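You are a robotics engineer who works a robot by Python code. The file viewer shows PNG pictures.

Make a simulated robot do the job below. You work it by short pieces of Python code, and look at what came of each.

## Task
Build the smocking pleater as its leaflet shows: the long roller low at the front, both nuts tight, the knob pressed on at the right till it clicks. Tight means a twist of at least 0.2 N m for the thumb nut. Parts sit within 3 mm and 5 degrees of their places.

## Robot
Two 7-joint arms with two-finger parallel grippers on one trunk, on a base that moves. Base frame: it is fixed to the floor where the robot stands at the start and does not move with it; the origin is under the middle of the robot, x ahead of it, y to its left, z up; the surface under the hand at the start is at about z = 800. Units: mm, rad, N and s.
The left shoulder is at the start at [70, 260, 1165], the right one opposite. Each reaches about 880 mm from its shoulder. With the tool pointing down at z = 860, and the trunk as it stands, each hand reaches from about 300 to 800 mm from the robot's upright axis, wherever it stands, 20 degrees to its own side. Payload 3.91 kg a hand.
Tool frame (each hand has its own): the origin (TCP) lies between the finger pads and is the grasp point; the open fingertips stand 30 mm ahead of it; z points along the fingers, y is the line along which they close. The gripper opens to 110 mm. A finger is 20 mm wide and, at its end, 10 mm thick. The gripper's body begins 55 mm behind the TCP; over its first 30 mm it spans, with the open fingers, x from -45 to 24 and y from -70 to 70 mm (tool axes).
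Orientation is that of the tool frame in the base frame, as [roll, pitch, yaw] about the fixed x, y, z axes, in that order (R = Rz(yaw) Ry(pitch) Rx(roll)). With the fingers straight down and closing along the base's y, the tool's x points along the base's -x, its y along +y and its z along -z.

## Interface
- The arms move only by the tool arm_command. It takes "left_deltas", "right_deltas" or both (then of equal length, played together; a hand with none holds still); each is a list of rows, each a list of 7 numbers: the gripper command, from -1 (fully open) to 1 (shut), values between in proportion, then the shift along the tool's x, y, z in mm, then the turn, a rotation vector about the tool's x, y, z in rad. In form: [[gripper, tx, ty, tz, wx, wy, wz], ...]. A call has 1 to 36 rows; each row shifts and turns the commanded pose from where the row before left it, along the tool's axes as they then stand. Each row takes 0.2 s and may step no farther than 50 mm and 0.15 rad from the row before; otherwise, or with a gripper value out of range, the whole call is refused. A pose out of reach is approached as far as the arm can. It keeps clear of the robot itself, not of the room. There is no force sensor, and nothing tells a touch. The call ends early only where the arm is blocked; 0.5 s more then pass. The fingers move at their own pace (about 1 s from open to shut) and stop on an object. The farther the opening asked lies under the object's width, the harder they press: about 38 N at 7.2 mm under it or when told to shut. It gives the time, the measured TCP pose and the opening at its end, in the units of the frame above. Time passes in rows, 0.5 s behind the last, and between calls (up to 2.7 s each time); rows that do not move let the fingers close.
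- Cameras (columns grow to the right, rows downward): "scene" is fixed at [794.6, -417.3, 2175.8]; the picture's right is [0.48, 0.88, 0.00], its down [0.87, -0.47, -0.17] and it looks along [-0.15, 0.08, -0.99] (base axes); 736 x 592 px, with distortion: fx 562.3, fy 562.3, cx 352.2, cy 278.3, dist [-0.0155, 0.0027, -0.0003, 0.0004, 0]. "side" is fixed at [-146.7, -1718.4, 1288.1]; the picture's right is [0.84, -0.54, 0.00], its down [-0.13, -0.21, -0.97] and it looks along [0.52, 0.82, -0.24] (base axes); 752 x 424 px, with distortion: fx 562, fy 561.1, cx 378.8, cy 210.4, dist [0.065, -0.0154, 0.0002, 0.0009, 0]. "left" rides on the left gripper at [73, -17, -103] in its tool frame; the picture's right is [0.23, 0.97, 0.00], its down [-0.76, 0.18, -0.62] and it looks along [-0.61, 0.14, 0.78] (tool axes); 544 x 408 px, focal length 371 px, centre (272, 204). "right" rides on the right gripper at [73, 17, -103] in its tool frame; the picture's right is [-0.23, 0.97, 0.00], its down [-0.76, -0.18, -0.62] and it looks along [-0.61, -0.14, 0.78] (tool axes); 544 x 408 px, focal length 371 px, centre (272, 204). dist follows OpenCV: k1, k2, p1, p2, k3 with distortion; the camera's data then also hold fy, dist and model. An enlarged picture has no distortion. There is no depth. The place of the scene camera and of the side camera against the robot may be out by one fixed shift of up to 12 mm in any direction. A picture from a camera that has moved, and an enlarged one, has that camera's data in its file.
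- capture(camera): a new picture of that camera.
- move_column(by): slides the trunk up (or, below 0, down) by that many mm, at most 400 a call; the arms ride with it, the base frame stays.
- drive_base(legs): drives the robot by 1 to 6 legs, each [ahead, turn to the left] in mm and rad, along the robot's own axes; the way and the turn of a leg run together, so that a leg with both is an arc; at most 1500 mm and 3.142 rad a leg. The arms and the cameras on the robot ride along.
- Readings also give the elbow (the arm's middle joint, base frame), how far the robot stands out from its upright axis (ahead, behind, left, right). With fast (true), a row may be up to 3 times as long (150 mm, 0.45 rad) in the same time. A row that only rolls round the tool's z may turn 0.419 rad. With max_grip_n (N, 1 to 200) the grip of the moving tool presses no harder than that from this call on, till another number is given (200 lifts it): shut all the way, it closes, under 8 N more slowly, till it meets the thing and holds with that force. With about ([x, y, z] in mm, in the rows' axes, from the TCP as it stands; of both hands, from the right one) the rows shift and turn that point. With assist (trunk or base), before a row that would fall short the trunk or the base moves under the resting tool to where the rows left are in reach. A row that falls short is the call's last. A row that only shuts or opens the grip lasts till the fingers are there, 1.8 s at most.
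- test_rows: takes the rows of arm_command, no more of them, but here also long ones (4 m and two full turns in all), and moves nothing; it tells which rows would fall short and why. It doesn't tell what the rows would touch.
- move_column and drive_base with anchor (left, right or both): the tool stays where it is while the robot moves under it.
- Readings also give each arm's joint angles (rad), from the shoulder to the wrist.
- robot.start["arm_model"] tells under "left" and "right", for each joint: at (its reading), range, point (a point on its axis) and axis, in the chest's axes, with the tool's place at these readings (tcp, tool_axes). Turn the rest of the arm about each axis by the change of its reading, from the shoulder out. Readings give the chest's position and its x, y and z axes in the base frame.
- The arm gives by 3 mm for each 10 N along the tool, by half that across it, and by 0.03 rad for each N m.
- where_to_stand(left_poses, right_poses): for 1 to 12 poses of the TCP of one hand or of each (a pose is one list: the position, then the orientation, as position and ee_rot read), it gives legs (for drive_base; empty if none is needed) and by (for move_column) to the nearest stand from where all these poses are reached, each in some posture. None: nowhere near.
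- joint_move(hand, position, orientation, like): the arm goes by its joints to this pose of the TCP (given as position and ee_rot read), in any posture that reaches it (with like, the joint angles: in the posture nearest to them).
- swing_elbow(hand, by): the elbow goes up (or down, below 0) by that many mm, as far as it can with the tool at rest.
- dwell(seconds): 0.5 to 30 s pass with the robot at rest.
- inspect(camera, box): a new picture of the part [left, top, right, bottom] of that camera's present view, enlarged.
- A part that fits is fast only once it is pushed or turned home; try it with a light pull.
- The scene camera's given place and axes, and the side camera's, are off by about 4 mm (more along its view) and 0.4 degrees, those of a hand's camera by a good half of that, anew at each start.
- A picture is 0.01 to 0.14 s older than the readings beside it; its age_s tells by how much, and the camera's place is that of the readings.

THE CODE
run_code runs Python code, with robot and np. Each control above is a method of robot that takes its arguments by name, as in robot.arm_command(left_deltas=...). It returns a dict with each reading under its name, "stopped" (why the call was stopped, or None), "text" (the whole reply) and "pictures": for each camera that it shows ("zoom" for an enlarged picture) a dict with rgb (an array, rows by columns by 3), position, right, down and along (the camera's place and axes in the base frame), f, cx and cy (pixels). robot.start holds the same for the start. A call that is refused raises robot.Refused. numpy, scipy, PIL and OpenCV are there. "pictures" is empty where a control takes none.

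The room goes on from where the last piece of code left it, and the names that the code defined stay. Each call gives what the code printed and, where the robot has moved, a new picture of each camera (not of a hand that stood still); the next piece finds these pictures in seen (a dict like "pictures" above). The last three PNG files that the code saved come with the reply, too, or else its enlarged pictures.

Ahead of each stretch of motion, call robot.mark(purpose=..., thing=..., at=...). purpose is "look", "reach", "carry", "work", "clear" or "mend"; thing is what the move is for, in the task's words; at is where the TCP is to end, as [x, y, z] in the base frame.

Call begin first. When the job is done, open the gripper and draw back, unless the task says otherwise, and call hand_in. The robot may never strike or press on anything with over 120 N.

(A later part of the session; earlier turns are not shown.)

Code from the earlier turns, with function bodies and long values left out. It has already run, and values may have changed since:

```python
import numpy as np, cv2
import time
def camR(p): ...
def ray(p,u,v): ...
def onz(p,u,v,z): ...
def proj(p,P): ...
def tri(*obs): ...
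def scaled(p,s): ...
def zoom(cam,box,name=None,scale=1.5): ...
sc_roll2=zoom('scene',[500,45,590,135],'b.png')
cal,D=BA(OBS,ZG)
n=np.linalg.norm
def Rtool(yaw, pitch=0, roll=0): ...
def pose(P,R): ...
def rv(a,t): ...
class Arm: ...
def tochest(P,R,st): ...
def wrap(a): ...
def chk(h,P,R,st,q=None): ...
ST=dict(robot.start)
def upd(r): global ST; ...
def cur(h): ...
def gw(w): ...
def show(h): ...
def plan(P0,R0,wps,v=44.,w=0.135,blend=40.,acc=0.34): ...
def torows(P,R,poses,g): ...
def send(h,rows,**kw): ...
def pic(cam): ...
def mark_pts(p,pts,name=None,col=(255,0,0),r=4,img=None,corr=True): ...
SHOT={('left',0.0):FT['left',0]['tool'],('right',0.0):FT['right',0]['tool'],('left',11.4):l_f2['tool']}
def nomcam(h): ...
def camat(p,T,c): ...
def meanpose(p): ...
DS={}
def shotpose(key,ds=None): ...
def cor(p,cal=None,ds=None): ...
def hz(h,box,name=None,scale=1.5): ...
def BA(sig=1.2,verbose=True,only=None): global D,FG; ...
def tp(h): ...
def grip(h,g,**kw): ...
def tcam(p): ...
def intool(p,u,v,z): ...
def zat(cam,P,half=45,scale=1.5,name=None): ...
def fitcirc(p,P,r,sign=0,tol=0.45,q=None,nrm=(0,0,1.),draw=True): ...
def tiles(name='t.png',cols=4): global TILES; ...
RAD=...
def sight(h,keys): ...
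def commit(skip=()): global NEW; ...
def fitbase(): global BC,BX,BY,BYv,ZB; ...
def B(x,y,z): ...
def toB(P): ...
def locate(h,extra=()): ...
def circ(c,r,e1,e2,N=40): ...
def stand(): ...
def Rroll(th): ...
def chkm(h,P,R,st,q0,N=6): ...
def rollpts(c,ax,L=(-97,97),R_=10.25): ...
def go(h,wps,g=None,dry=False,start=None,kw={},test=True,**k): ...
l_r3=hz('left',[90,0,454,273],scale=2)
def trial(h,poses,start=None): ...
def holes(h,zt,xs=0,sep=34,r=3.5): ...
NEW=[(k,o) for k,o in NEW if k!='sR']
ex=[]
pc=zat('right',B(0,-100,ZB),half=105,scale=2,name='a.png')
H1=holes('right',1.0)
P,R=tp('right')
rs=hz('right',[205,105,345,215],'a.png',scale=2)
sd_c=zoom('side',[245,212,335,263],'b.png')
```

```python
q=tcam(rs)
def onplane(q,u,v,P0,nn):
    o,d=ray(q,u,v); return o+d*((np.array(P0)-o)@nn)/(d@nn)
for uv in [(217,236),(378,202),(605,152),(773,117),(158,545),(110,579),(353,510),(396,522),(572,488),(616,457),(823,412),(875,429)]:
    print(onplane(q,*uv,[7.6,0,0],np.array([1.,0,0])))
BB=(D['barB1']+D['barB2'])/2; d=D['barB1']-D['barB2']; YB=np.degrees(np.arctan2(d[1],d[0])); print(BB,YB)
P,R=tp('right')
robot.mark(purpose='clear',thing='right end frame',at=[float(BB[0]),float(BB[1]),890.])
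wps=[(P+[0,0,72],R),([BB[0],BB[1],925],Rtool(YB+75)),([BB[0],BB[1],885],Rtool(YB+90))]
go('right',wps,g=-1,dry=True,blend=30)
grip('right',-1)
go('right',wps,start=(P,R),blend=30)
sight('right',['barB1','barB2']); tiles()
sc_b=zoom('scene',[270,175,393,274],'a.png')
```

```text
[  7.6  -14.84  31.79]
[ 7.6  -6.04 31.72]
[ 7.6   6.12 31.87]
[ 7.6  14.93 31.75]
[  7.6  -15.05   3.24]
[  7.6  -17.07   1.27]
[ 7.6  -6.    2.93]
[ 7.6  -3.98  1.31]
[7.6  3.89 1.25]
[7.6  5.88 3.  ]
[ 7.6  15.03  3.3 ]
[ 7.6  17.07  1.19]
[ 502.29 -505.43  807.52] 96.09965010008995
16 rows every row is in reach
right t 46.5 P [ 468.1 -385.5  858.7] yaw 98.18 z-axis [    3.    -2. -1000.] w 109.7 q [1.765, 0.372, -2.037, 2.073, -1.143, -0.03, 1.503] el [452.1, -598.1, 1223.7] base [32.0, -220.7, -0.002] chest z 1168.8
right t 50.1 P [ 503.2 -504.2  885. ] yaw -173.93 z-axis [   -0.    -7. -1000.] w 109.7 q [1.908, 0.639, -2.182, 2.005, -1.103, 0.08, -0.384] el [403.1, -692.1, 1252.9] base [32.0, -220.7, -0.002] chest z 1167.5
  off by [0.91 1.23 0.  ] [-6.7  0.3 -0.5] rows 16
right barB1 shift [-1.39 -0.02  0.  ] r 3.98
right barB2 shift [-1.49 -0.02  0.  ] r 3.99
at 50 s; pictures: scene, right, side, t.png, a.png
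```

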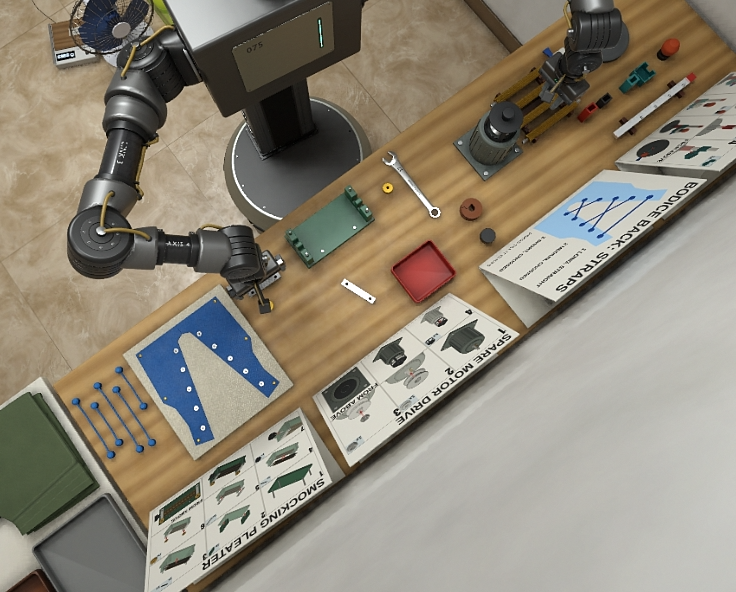

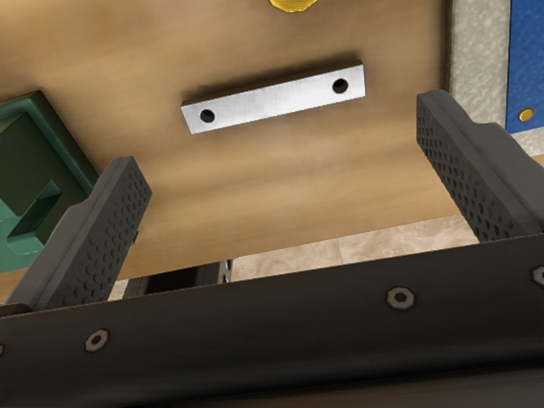

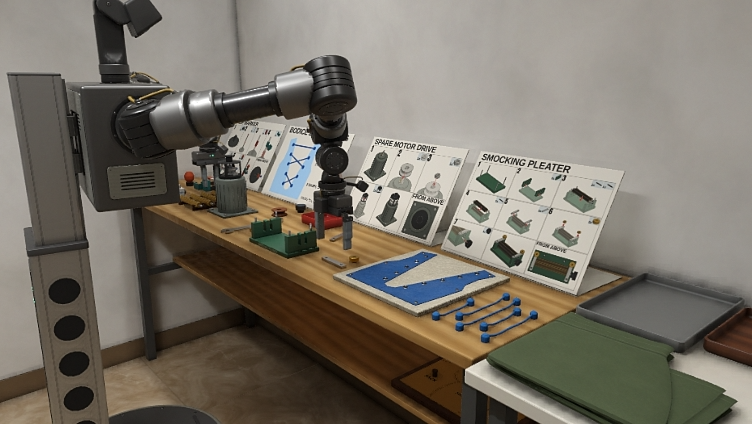

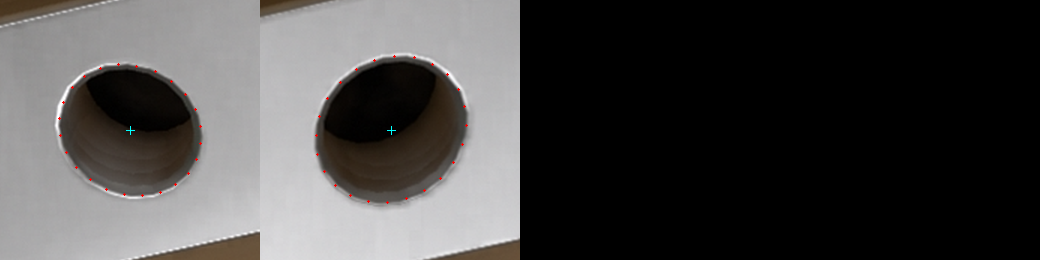

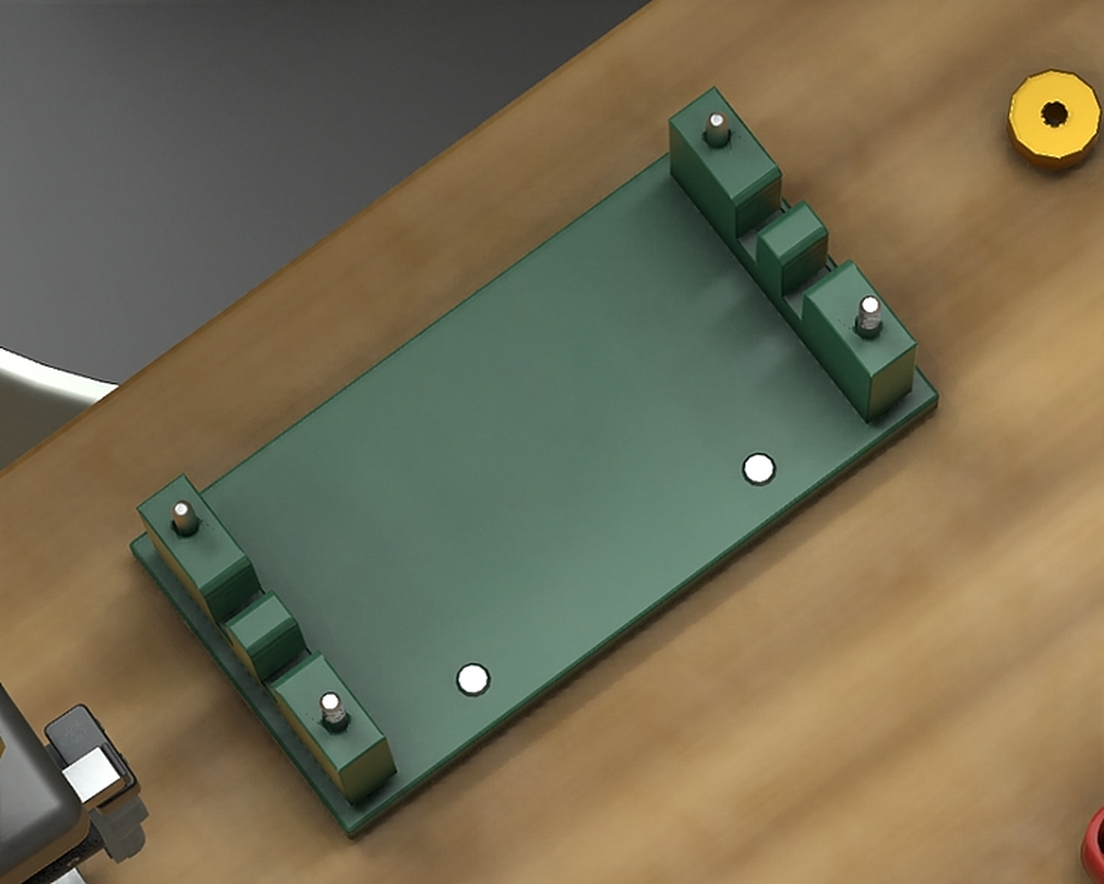

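```python
commit()
t0=time.time(); BA(only=['pFL','pBL','pFR','pBR','sL','sR','barA1','barA2','barB1','barB2','nut1','nut2','knob','r1R']); print(time.time()-t0); fitbase()
def tangent_axis(q,e1,e2,ax,z):
    """two silhouette lines (pixel pairs) of a level cylinder -> points on its axis at height z, and its radius"""
    ns=[]
    for (a,b) in(e1,e2):
        o,d1=ray(q,*a); _,d2=ray(q,*b); m=np.cross(d1,d2); m/=n(m); ns.append(m)
    if ns[0]@ns[1]<0: ns[1]*=-1
    m=ns[0]+ns[1]; m/=n(m); out=[]
    for i in(0,1):
        P=onz(q,*(np.array(e1[i])+e2[i])/2,z); t=np.cross(ax,[0,0,1]); P=P-t*((P-o)@m)/(t@m); out.append((P,abs((P-o)@ns[0])))
    return out
l_r3['t']=33.9
for P,r in tangent_axis(cor(l_r3),[(579,0),(441,645)],[(722,0),(531,652)],BYv,820.6): print(toB(P),r)
le=hz('left',[205,190,296,258],scale=1.5); le['t']=33.9
mark_pts(le,rollpts(B(78.8,622.8,820.6),BYv,R_=10),'a.png',r=1);
```

```text
scene [-3.53  5.07 -1.99  0.02  2.76  7.38] +- [2.42 2.25 1.02 1.61 1.75 0.69]
side [ 1.82 -1.78 -9.62 -1.21  4.02  0.63] +- [1.38 1.58 1.22 1.02 0.87 0.93]
left [-2.41 -0.19 -2.94  1.47  0.52  3.28] +- [0.28 0.4  0.59 1.61 1.49 0.93]
right [ 0.18 -2.01  3.69 -1.33 -1.18  1.09] +- [0.25 0.38 0.56 1.33 1.28 0.87]
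finger [ 9.79  0.78 29.88] res [0.7 2.3 3.2 1.8 1.4 0.5 1.9 1.2 2.1 2.6 2.6 1.3 0.6 0.9]
('left', 0.0) [-0.38  0.19  0.31  0.18  0.03  0.95]
('left', 11.4) [-0.6   0.09 -0.12  0.04  0.11 -0.08]
('left', 23.4) [-0.63 -0.2  -0.42  0.14  0.43 -0.31]
('left', 24.5) [ 0.11 -0.17 -0.28 -0.38 -0.28  0.06]
('left', 25.5) [-0.16  0.48  0.46  0.17  0.04 -0.2 ]
('left', 27.2) [-0.14 -0.24 -0.1  -0.02  0.04 -0.06]
('right', 0.0) [ 0.9  -0.33  0.07 -0.16 -0.31  0.24]
('right', 23.4) [ 0.29  0.33  0.15  0.49 -0.28 -0.37]
('right', 38.3) [-0.1   0.42  0.02  0.04  0.05 -0.09]
('right', 43.5) [ 0.53 -0.29 -0.   -0.25 -0.59 -0.04]
('right', 50.1) [ 0.28 -0.17 -0.1  -0.01 -0.08  0.11]
pFL [ 407.49 -210.83  872.49] +- [0.39 0.45 0.69] [0.3, 0.3]
pBL [ 474.64 -201.09  879.39] +- [0.34 0.36 0.68] [0.1, 1.9, 0.7]
pFR [ 433.2  -388.78  872.5 ] +- [0.29 0.3  0.69] [0.5, 1.2, 1.0]
pBR [ 500.64 -379.16  879.43] +- [0.3  0.3  0.67] [0.8, 0.8, 0.4]
sL [ 484.42 -240.31  813.33] +- [0.26 0.22 0.63] [0.2, 1.3, 0.8, 0.3, 0.4, 0.3, 0.1, 0.5]
sR [ 498.69 -339.17  813.3 ] +- [0.25 0.26 0.63] [0.6, 1.1, 1.0, 0.3, 0.2, 0.2]
barA1 [ 599.3  -326.27  807.82] +- [0.29 0.26 0.63] [0.7, 0.3, 0.3, 0.1, 0.4, 0.1]
barA2 [ 659.03 -293.86  807.85] +- [0.35 0.3  0.63] [0.3, 0.9, 0.7, 0.3]
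barB1 [ 497.96 -471.87  807.83] +- [0.24 0.26 0.63] [0.6, 0.6, 0.6, 0.4, 0.1]
barB2 [ 505.11 -539.31  807.88] +- [0.24 0.25 0.63] [1.2, 1.2, 0.5, 0.2, 0.2]
nut1 [ 554.47 -520.44  814.02] +- [0.27 0.26 0.66] [0.4, 0.4, 0.3, 0.1]
nut2 [ 434.7  -116.74  814.01] +- [0.31 0.36 0.66] [1.1, 0.4, 0.7, 0.1, 0.5, 0.3]
knob [665.13  37.41 824.93] +- [0.44 0.49 0.77] [0.7, 0.7, 0.4]
r1R [374.2  224.48 821.18] +- [0.52 0.65 0.77] [0.3, 0.2, 0.4]
31.851046085357666
base [ 453.99 -294.96    0.  ] 8.253877585907846 810.9272986013356
[ 79.71 578.88 820.6 ] 9.926884515151658
[ 78.97 704.89 820.6 ] 9.456235954758332
at 50 s; pictures: a.png
```

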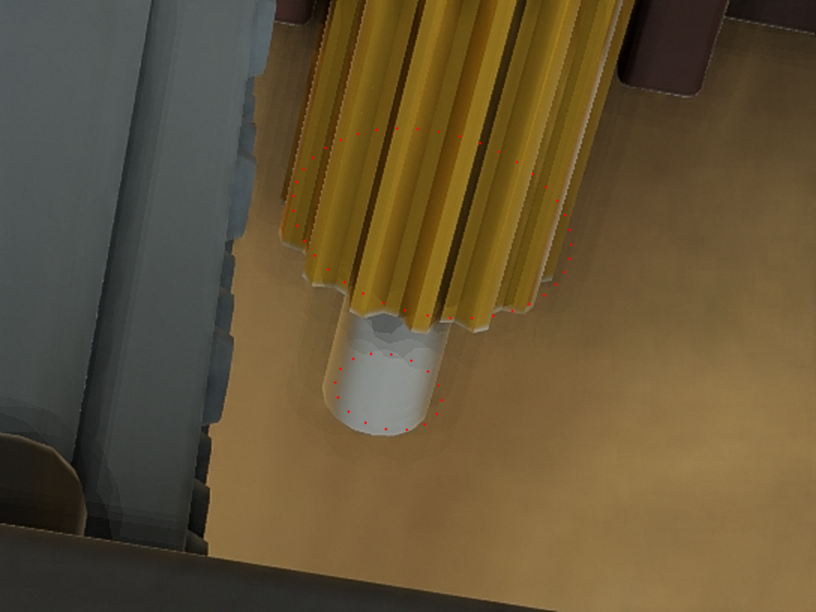

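```python
SHOT[('left',ST['time_s'])]=shotpose(('left',33.9))
RV=Rtool(BY+90)
robot.mark(purpose='reach',thing='long roller',at=[float(v) for v in B(79.6,624,844)])
go('left',[(B(79.6,624,844),RV)],v=22)
grip('left',1.0)
lg=hz('left',[90,0,454,273],'a.png',scale=2); P,R=tp('left'); print(toB(P))
def carry(P,xs,zt=905):
    p=toB(P)
    return [(B(p[0],p[1]+6,p[2]+45),RV),(B(140,628,1045),RV),(B(100,330,1050),RV),(B(xs,30,960),RV),(B(xs,0,zt+20),RV),(B(xs,0,zt),RV,15)]
go('left',carry(P,-10.5),dry=True,blend=40);
```

```text
left t 51.3 P [443.2 334.9 846.4] yaw 98.18 z-axis [    4.    -3. -1000.] w 30.8 q [1.955, 1.288, -2.3, 1.752, -1.194, 0.042, -2.557] el [226.7, 396.4, 1199.5] base [32.0, -220.7, -0.002] chest z 1169.0
  off by [0.01 0.9  2.4 ] [-3.4 -4.1 -1.3] rows 4
left t 51.9 P [443.1 335.1 846.1] yaw 98.18 z-axis [    4.    -5. -1000.] w 19.5 q [1.955, 1.288, -2.3, 1.752, -1.194, 0.042, -2.557] el [226.7, 396.4, 1199.5] base [32.0, -220.7, -0.002] chest z 1169.0
[ 80.99 624.8  846.36]
24 rows every row is in reach
at 52 s; pictures: scene, left, side, a.png
```

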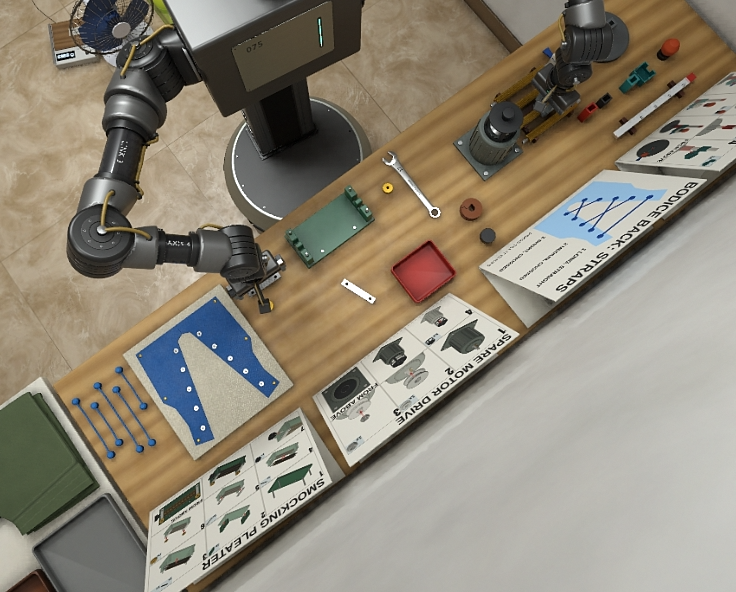

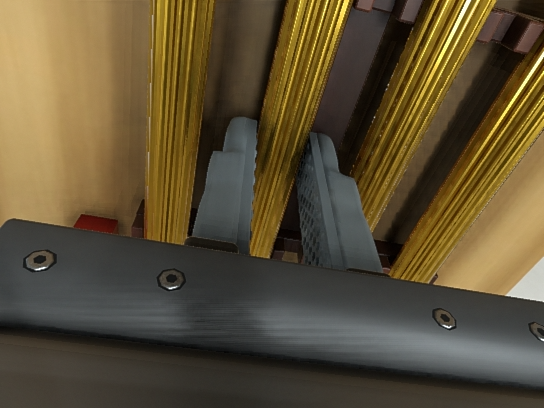

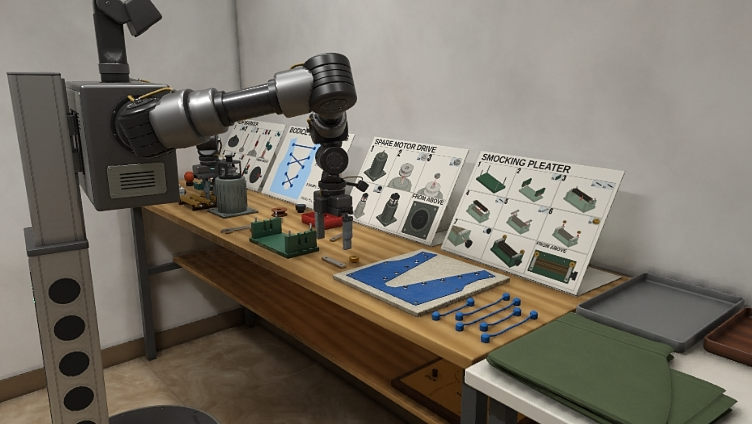

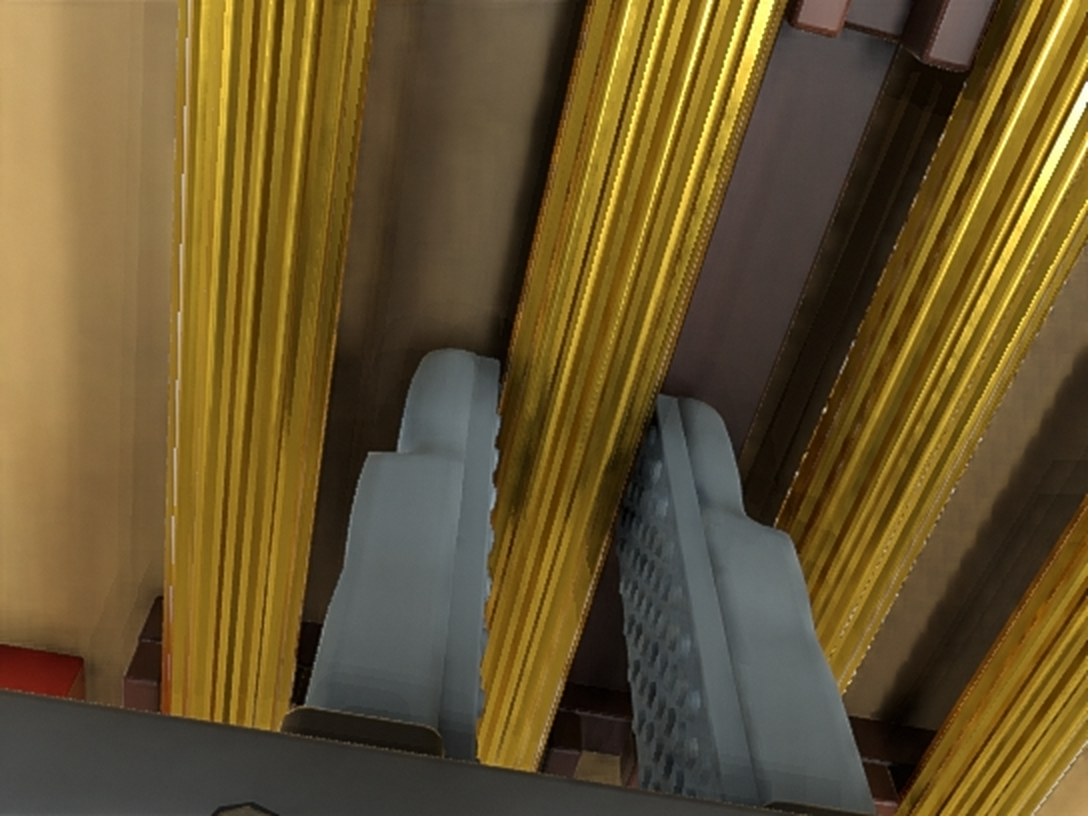

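```python
def carry(P,xs,ys,zt,R=RV):
    p=toB(P)
    return [(B(p[0],p[1]+6,p[2]+45),RV),(B(140,628,1047),RV),(B(100,330,1052),RV),(B(xs,ys+25,zt+60),R),(B(xs,ys,zt+22),R),(B(xs,ys,zt),R,15)]
robot.mark(purpose='carry',thing='long roller to the low front place',at=[float(v) for v in B(-10.5,1.2,857)])
go('left',carry(P,-10.5,1.2,898),blend=40)
lg=hz('left',[90,0,454,273],'a.png',scale=2); P,R=tp('left'); print(toB(P))
sd_c=zoom('side',[240,205,330,256]); c=P+R@[1.4,0,25.1]
mark_pts(sd_c,rollpts(c,-R[:,0],L=(-117,97),R_=10),'b.png',r=1)
sc_b=zoom('scene',[270,175,393,274]); mark_pts(sc_b,rollpts(c,-R[:,0],L=(-117,97),R_=10),'c.png',r=1);
```

```text
left t 57.3 P [ 442.5 -295.2  898.1] yaw 98.12 z-axis [   -5.     2. -1000.] w 19.5 q [1.881, -0.234, -1.97, 1.714, -1.061, 0.237, -1.042] el [447.6, -80.4, 1265.6] base [32.0, -220.7, -0.002] chest z 1166.9
  off by [-0.93  0.08  0.1 ] [ 2.3  5.  -2.3] rows 24
[-11.45   0.68 898.08]
at 57 s; pictures: scene, left, side, a.png, b.png, c.png
```

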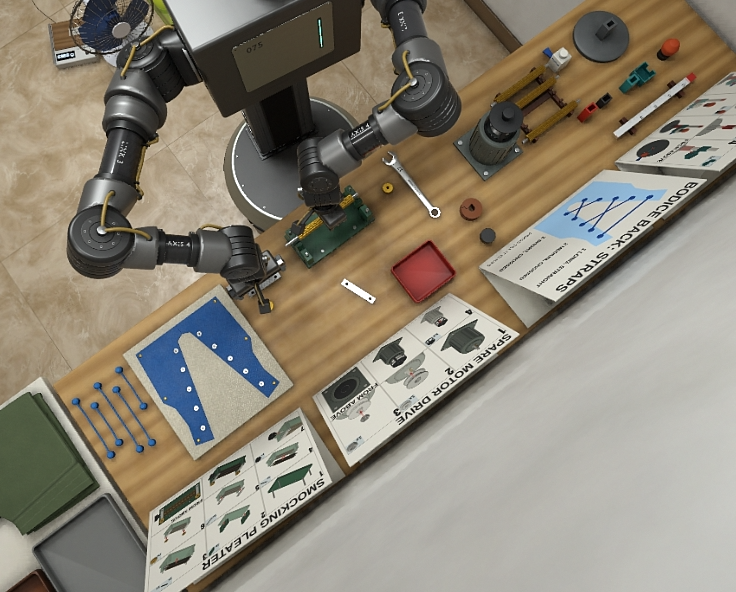

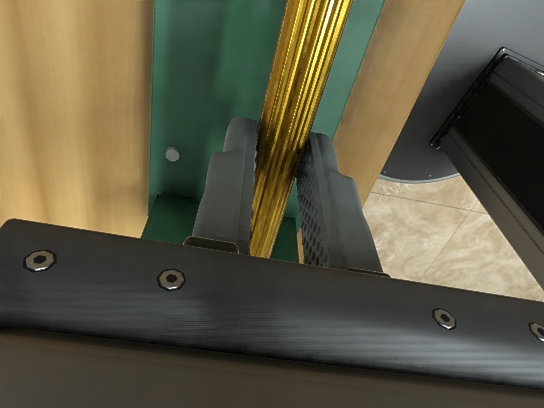

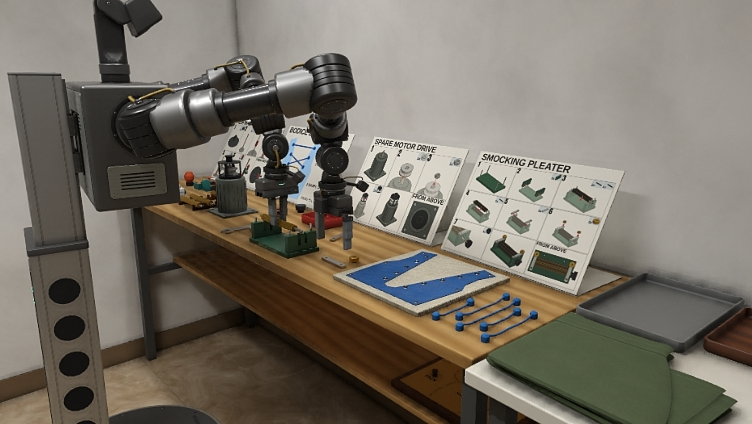

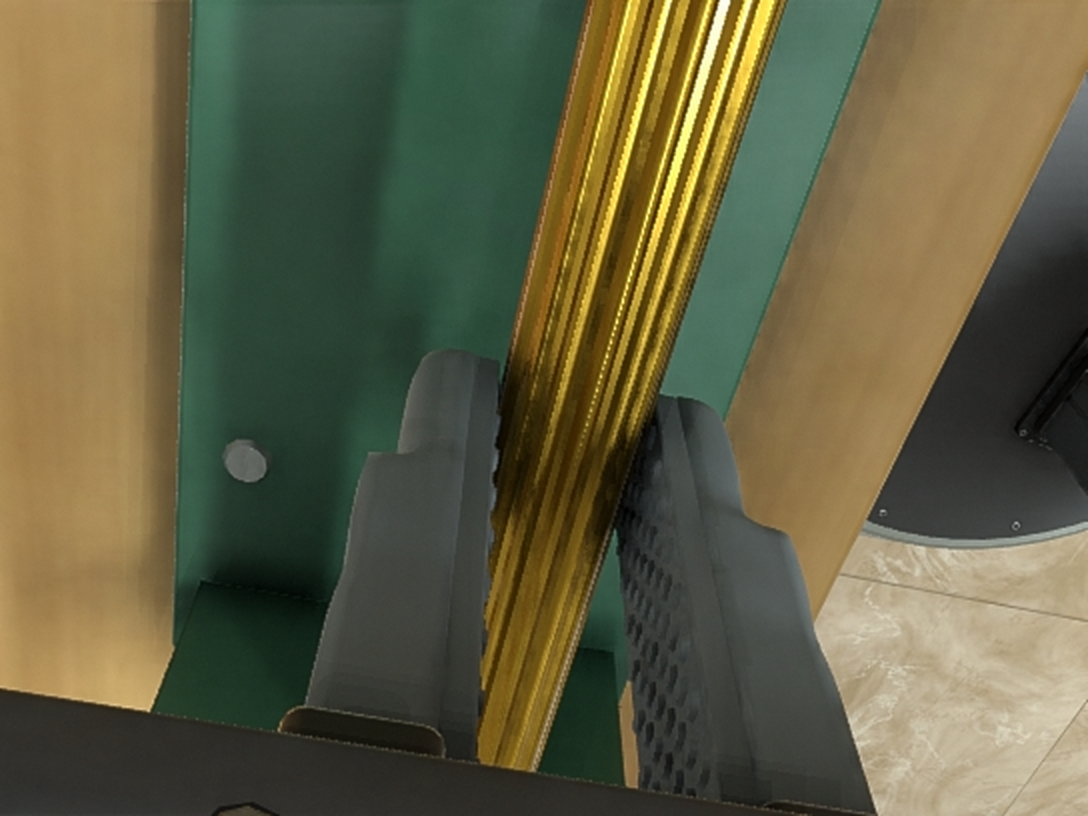

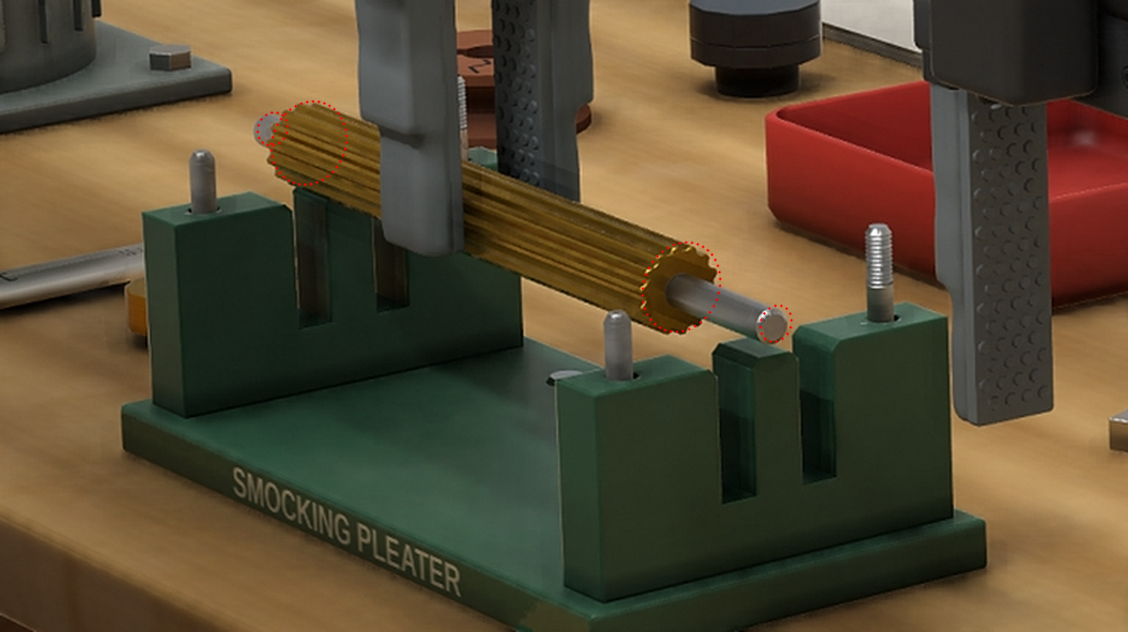

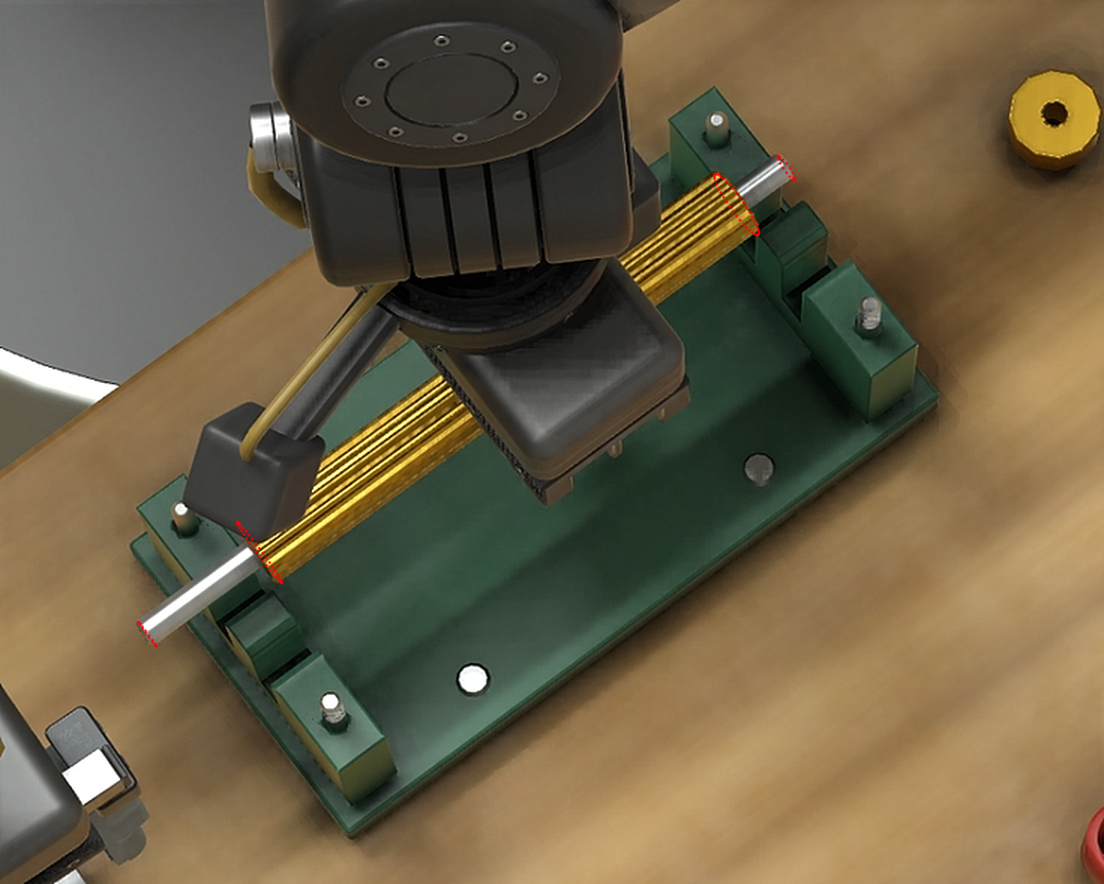

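```python
P,R=tp('left'); p=toB(P)
go('left',[(B(p[0]+1.3,p[1]+0.3,893),RV),(B(p[0]+1.3,p[1]+0.3,857.0),RV)],v=10,blend=2)
def rollview(off=(1.4,0,25.1),L=(-97,97),extra=[]):
    global sd_c,sc_b,lg
    lg=hz('left',[90,0,454,273],'a.png',scale=2); P,R=tp('left'); c=P+R@np.array(off); print('TCP',toB(P),'roller',toB(c))
    sd_c=zoom('side',[240,205,330,256]); pts=rollpts(c,-R[:,0],L=L,R_=10)+extra
    mark_pts(sd_c,pts,'b.png',r=1)
    sc_b=zoom('scene',[270,175,393,274]); mark_pts(sc_b,pts,'c.png',r=1)
rollview(L=(-117,97))
```

```text
left t 58.6 P [ 443.  -293.1  857.1] yaw 98.24 z-axis [    4.    -1. -1000.] w 19.5 q [1.799, -0.25, -2.032, 1.688, -1.033, 0.157, -1.059] el [454.9, -85.5, 1239.0] base [32.0, -220.7, -0.002] chest z 1167.0
  off by [-0.81  2.35  0.1 ] [-1.5 -3.8 -0.3] rows 5
TCP [-10.27   3.22 857.13] roller [-10.19   1.76 832.03]
at 59 s; pictures: scene, left, side, a.png, b.png, c.png
```

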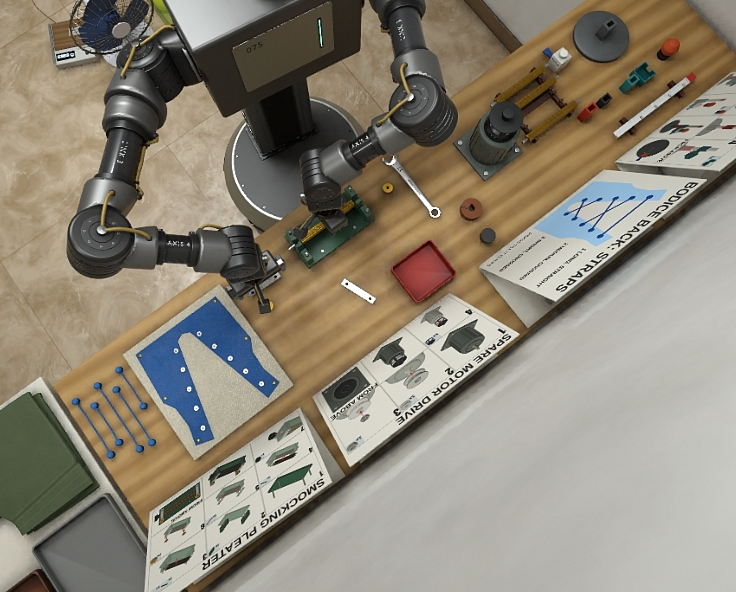

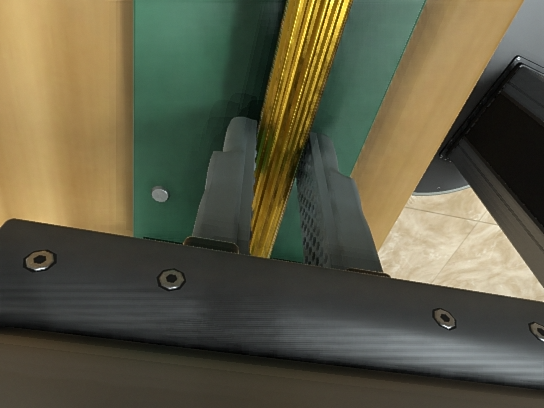

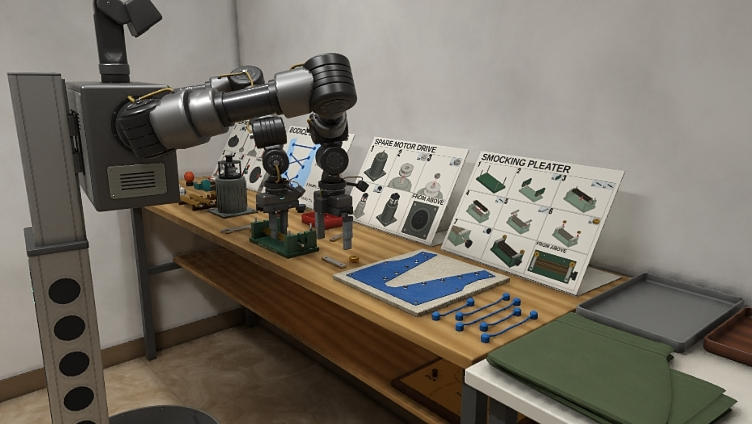

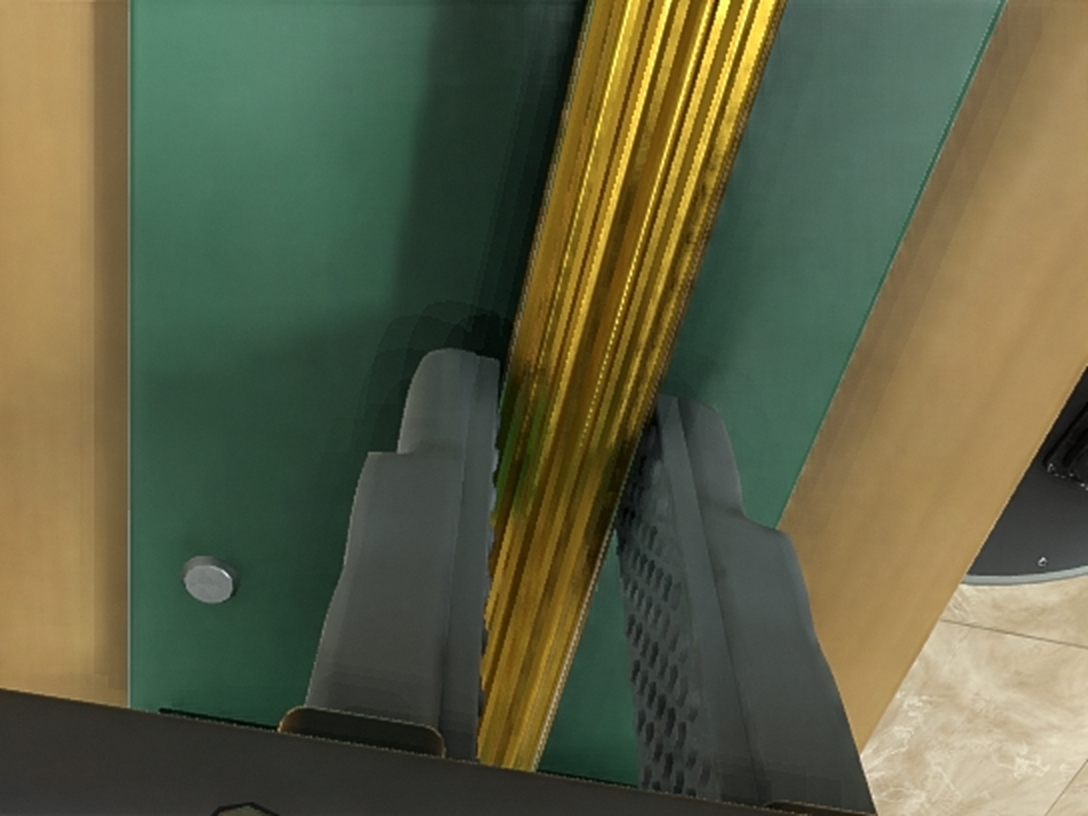

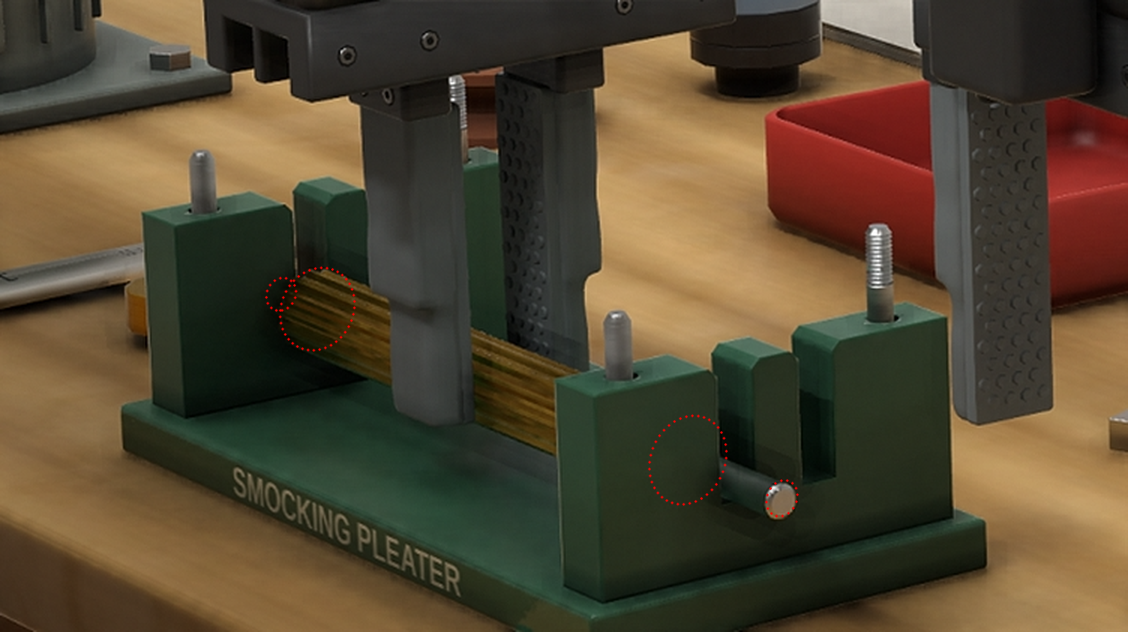

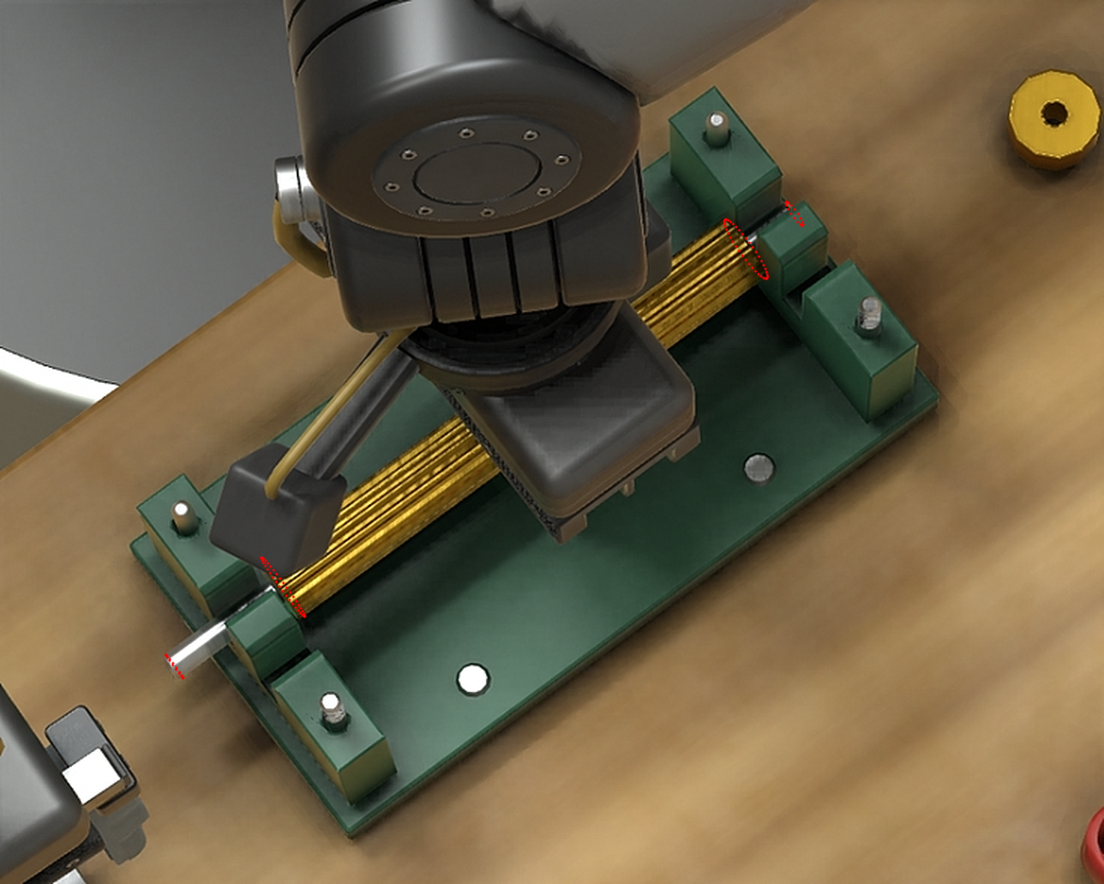

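```python
for nm,e1,e2 in [('r4',[(277,0),(246,560)],[(419,0),(377,335)]),('r2',[(875,0),(733,400)],[(1025,0),(795,520)])]:
    print(nm,[(toB(P),round(r,2)) for P,r in tangent_axis(cor(l_r3),e1,e2,BYv,821.2)])
print([toB(onz(cor(sc_roll2),u,v,821.2)) for u,v in[(581,194),(684,309),(787,425),(891,542)]])
def fetch(P,R,x,zg=845.7):
    return [(P-R[:,2]*50,R),(B(100,330,1052),RV),(B(140,628,1047),RV),(B(x,624,905),RV),(B(x,624,zg),RV,20)]
P,R=tp('left')
wps=fetch(P,R,121.7); wps[0]=(P+[0,0,85],R)
go('left',wps,dry=True,blend=40)
for th in(-35,-40):
    Rt=Rroll(th)
    print(th,trial('left',[(B(100,330,1052),RV),(B(10.5,20,930)-25.5*Rt[:,2],Rt),(B(10.5,0,873)-25.5*Rt[:,2],Rt),(B(10.5,0,835)-25.5*Rt[:,2],Rt),(B(10.5,0,835)-80*Rt[:,2],Rt)]))
```

```text
r4 [(array([121.82, 588.54, 821.2 ]), np.float64(9.86)), (array([120.5 , 663.52, 821.2 ]), np.float64(9.91))]
r2 [(array([ 38.16, 569.14, 821.2 ]), np.float64(9.86)), (array([ 37.24, 647.23, 821.2 ]), np.float64(9.4))]
[array([ -3.87, 719.74, 821.2 ]), array([ 38.3 , 719.93, 821.2 ]), array([ 80.37, 719.94, 821.2 ]), array([122.49, 719.97, 821.2 ])]
26 rows every row is in reach
-35 every row is in reach
-40 every row is in reach
at 59 s; pictures: scene, side
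```

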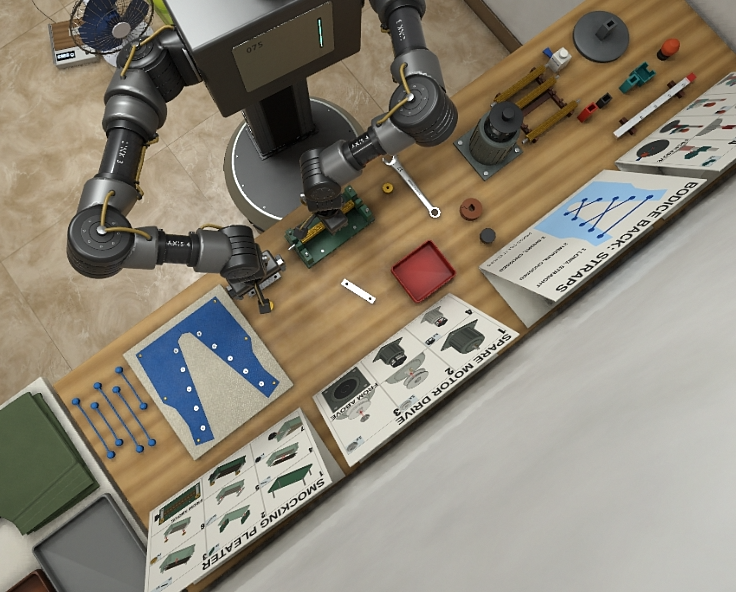

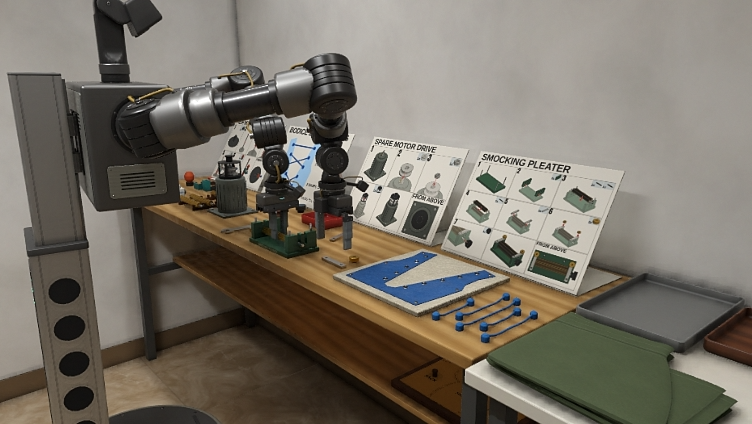

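```python
robot.mark(purpose='clear',thing='long roller',at=[float(v) for v in P+[0,0,85]])
grip('left',gw(31))
robot.mark(purpose='reach',thing='short roller',at=[float(v) for v in B(121.5,624,845.5)])
wps=fetch(P,R,121.5,845.5); wps[0]=(P+[0,0,85],R)
go('left',wps,start=(P,R),blend=40)
lg=hz('left',[90,0,454,273],'a.png',scale=2); P,R=tp('left'); print(toB(P))
```

```text
left t 59.5 P [ 443.  -293.2  856.8] yaw 98.24 z-axis [    4.    -1. -1000.] w 31.4 q [1.798, -0.25, -2.032, 1.686, -1.033, 0.159, -1.061] el [455.2, -85.4, 1232.9] base [32.0, -220.7, -0.002] chest z 1167.0
left t 65.1 P [484.6 339.5 844.2] yaw 98.24 z-axis [    1.    -2. -1000.] w 31.4 q [1.892, 1.182, -2.265, 1.595, -1.169, 0.112, -2.595] el [264.1, 377.0, 1197.7] base [32.0, -220.7, -0.002] chest z 1165.3
  off by [-0.05 -0.52 -1.3 ] [-1.9 -0.9 -0.3] rows 26
[122.45 623.52 844.84]
at 65 s; pictures: scene, left, side, a.png
```

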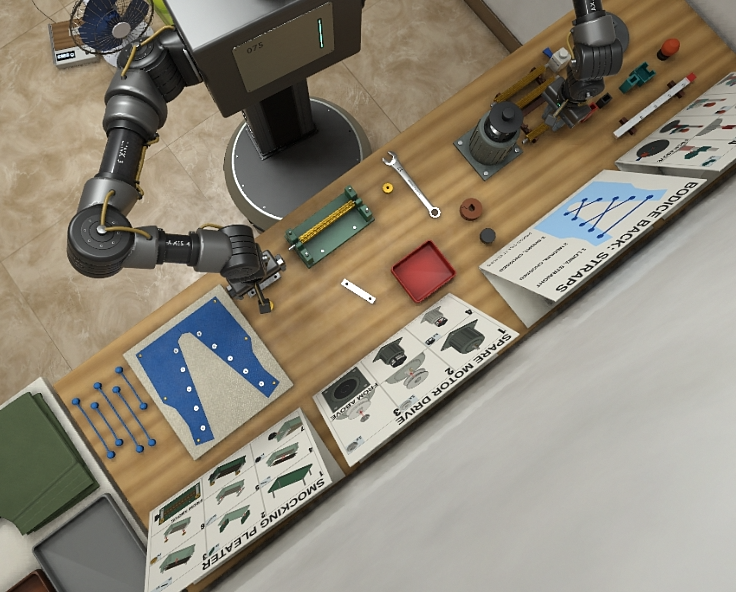

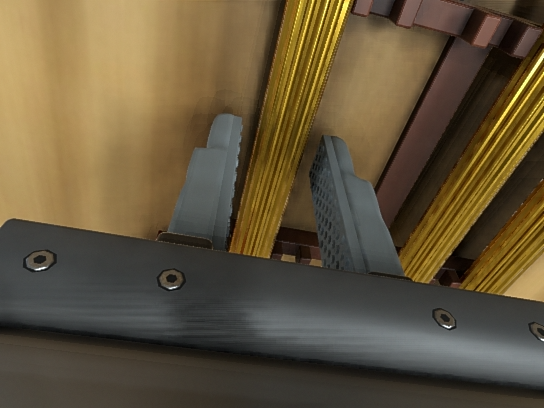

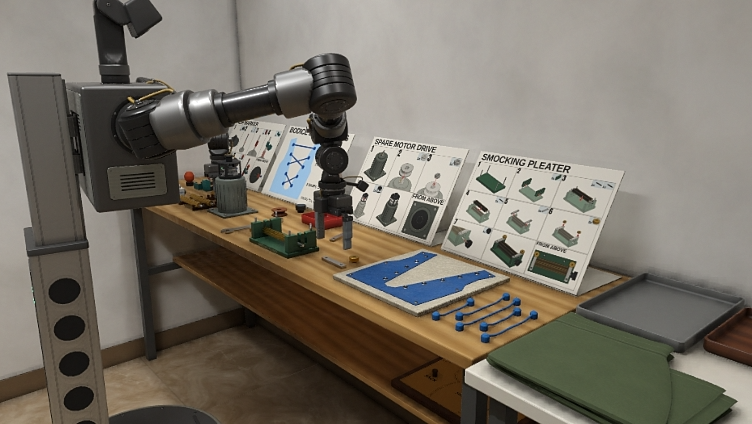

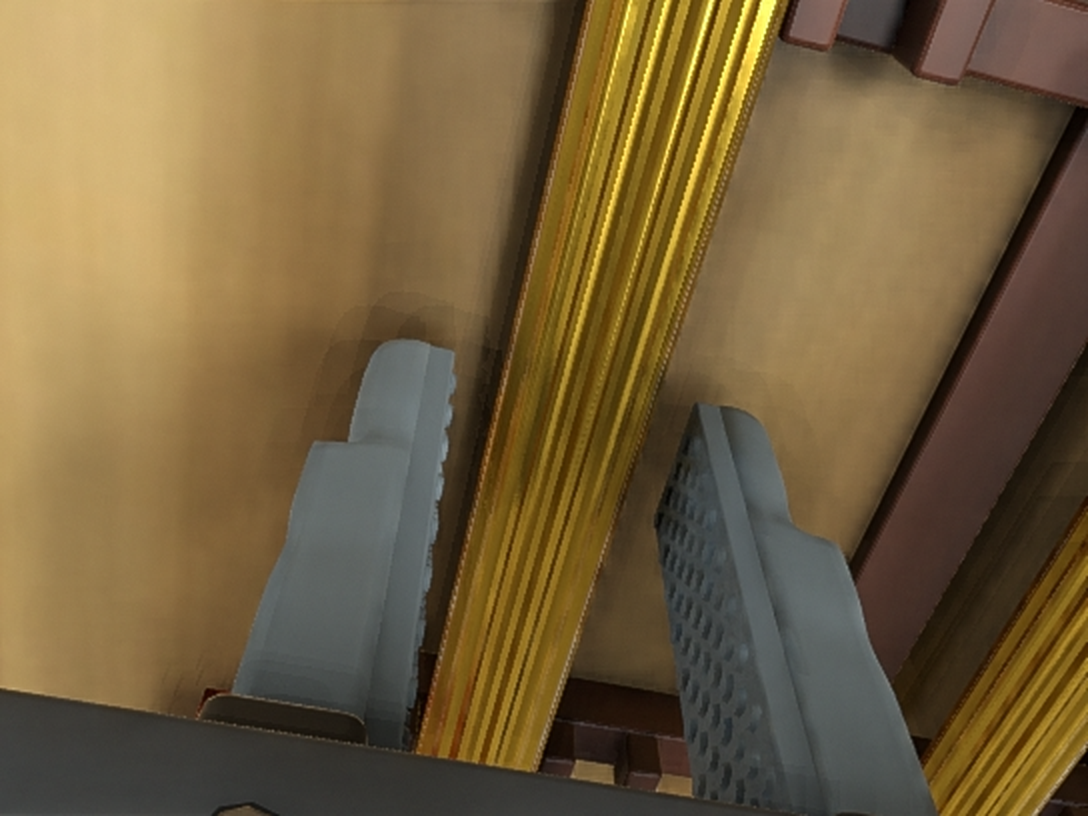

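```python
grip('left',1.0)
lg=hz('left',[90,0,454,273],'a.png',scale=2); P,R=tp('left'); p=toB(P); print(p)
OFF=np.array([p[1]-623.4,0,p[2]-821.2]); print('roller in tool',OFF)
Rt=Rroll(-40)
def tcp_for(c,R,off): return c-R@off
def carry2(P,xs,zh,R,off):
    p=toB(P)
    return [(B(p[0],p[1]+3,p[2]+45),RV),(B(140,628,1047),RV),(B(100,330,1052),RV),(tcp_for(B(xs,25,zh+62),R,off),R),(tcp_for(B(xs,-0.3,zh+22),R,off),R),(tcp_for(B(xs,-0.3,zh),R,off),R,15)]
robot.mark(purpose='carry',thing='short roller to the low back place',at=[float(v) for v in tcp_for(B(10.5,0,837),Rt,OFF)])
go('left',carry2(P,10.5,873,Rt,OFF),blend=40)
rollview(OFF)
```

```text
left t 65.8 P [484.7 339.6 843.9] yaw 98.24 z-axis [    1.    -3. -1000.] w 19.4 q [1.89, 1.182, -2.267, 1.595, -1.168, 0.112, -2.595] el [264.1, 377.0, 1197.7] base [32.0, -220.7, -0.002] chest z 1165.3
[122.62 623.59 844.54]
roller in tool [ 0.19  0.   23.34]
left t 71.0 P [ 478.6 -294.7  890.9] yaw 98.18 z-axis [-633.  -90. -769.] w 19.4 q [1.709, -0.302, -2.204, 1.012, -1.079, 1.148, -1.625] el [451.4, -102.1, 1198.3] base [32.0, -220.7, -0.002] chest z 1167.1
  off by [-0.65 -3.29  0.02] [ 1.6 -4.3 -1.3] rows 24
TCP [ 25.44  -3.32 890.43] roller [ 10.51  -3.42 872.5 ]
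at 71 s; pictures: scene, left, side, a.png, b.png, c.png
```

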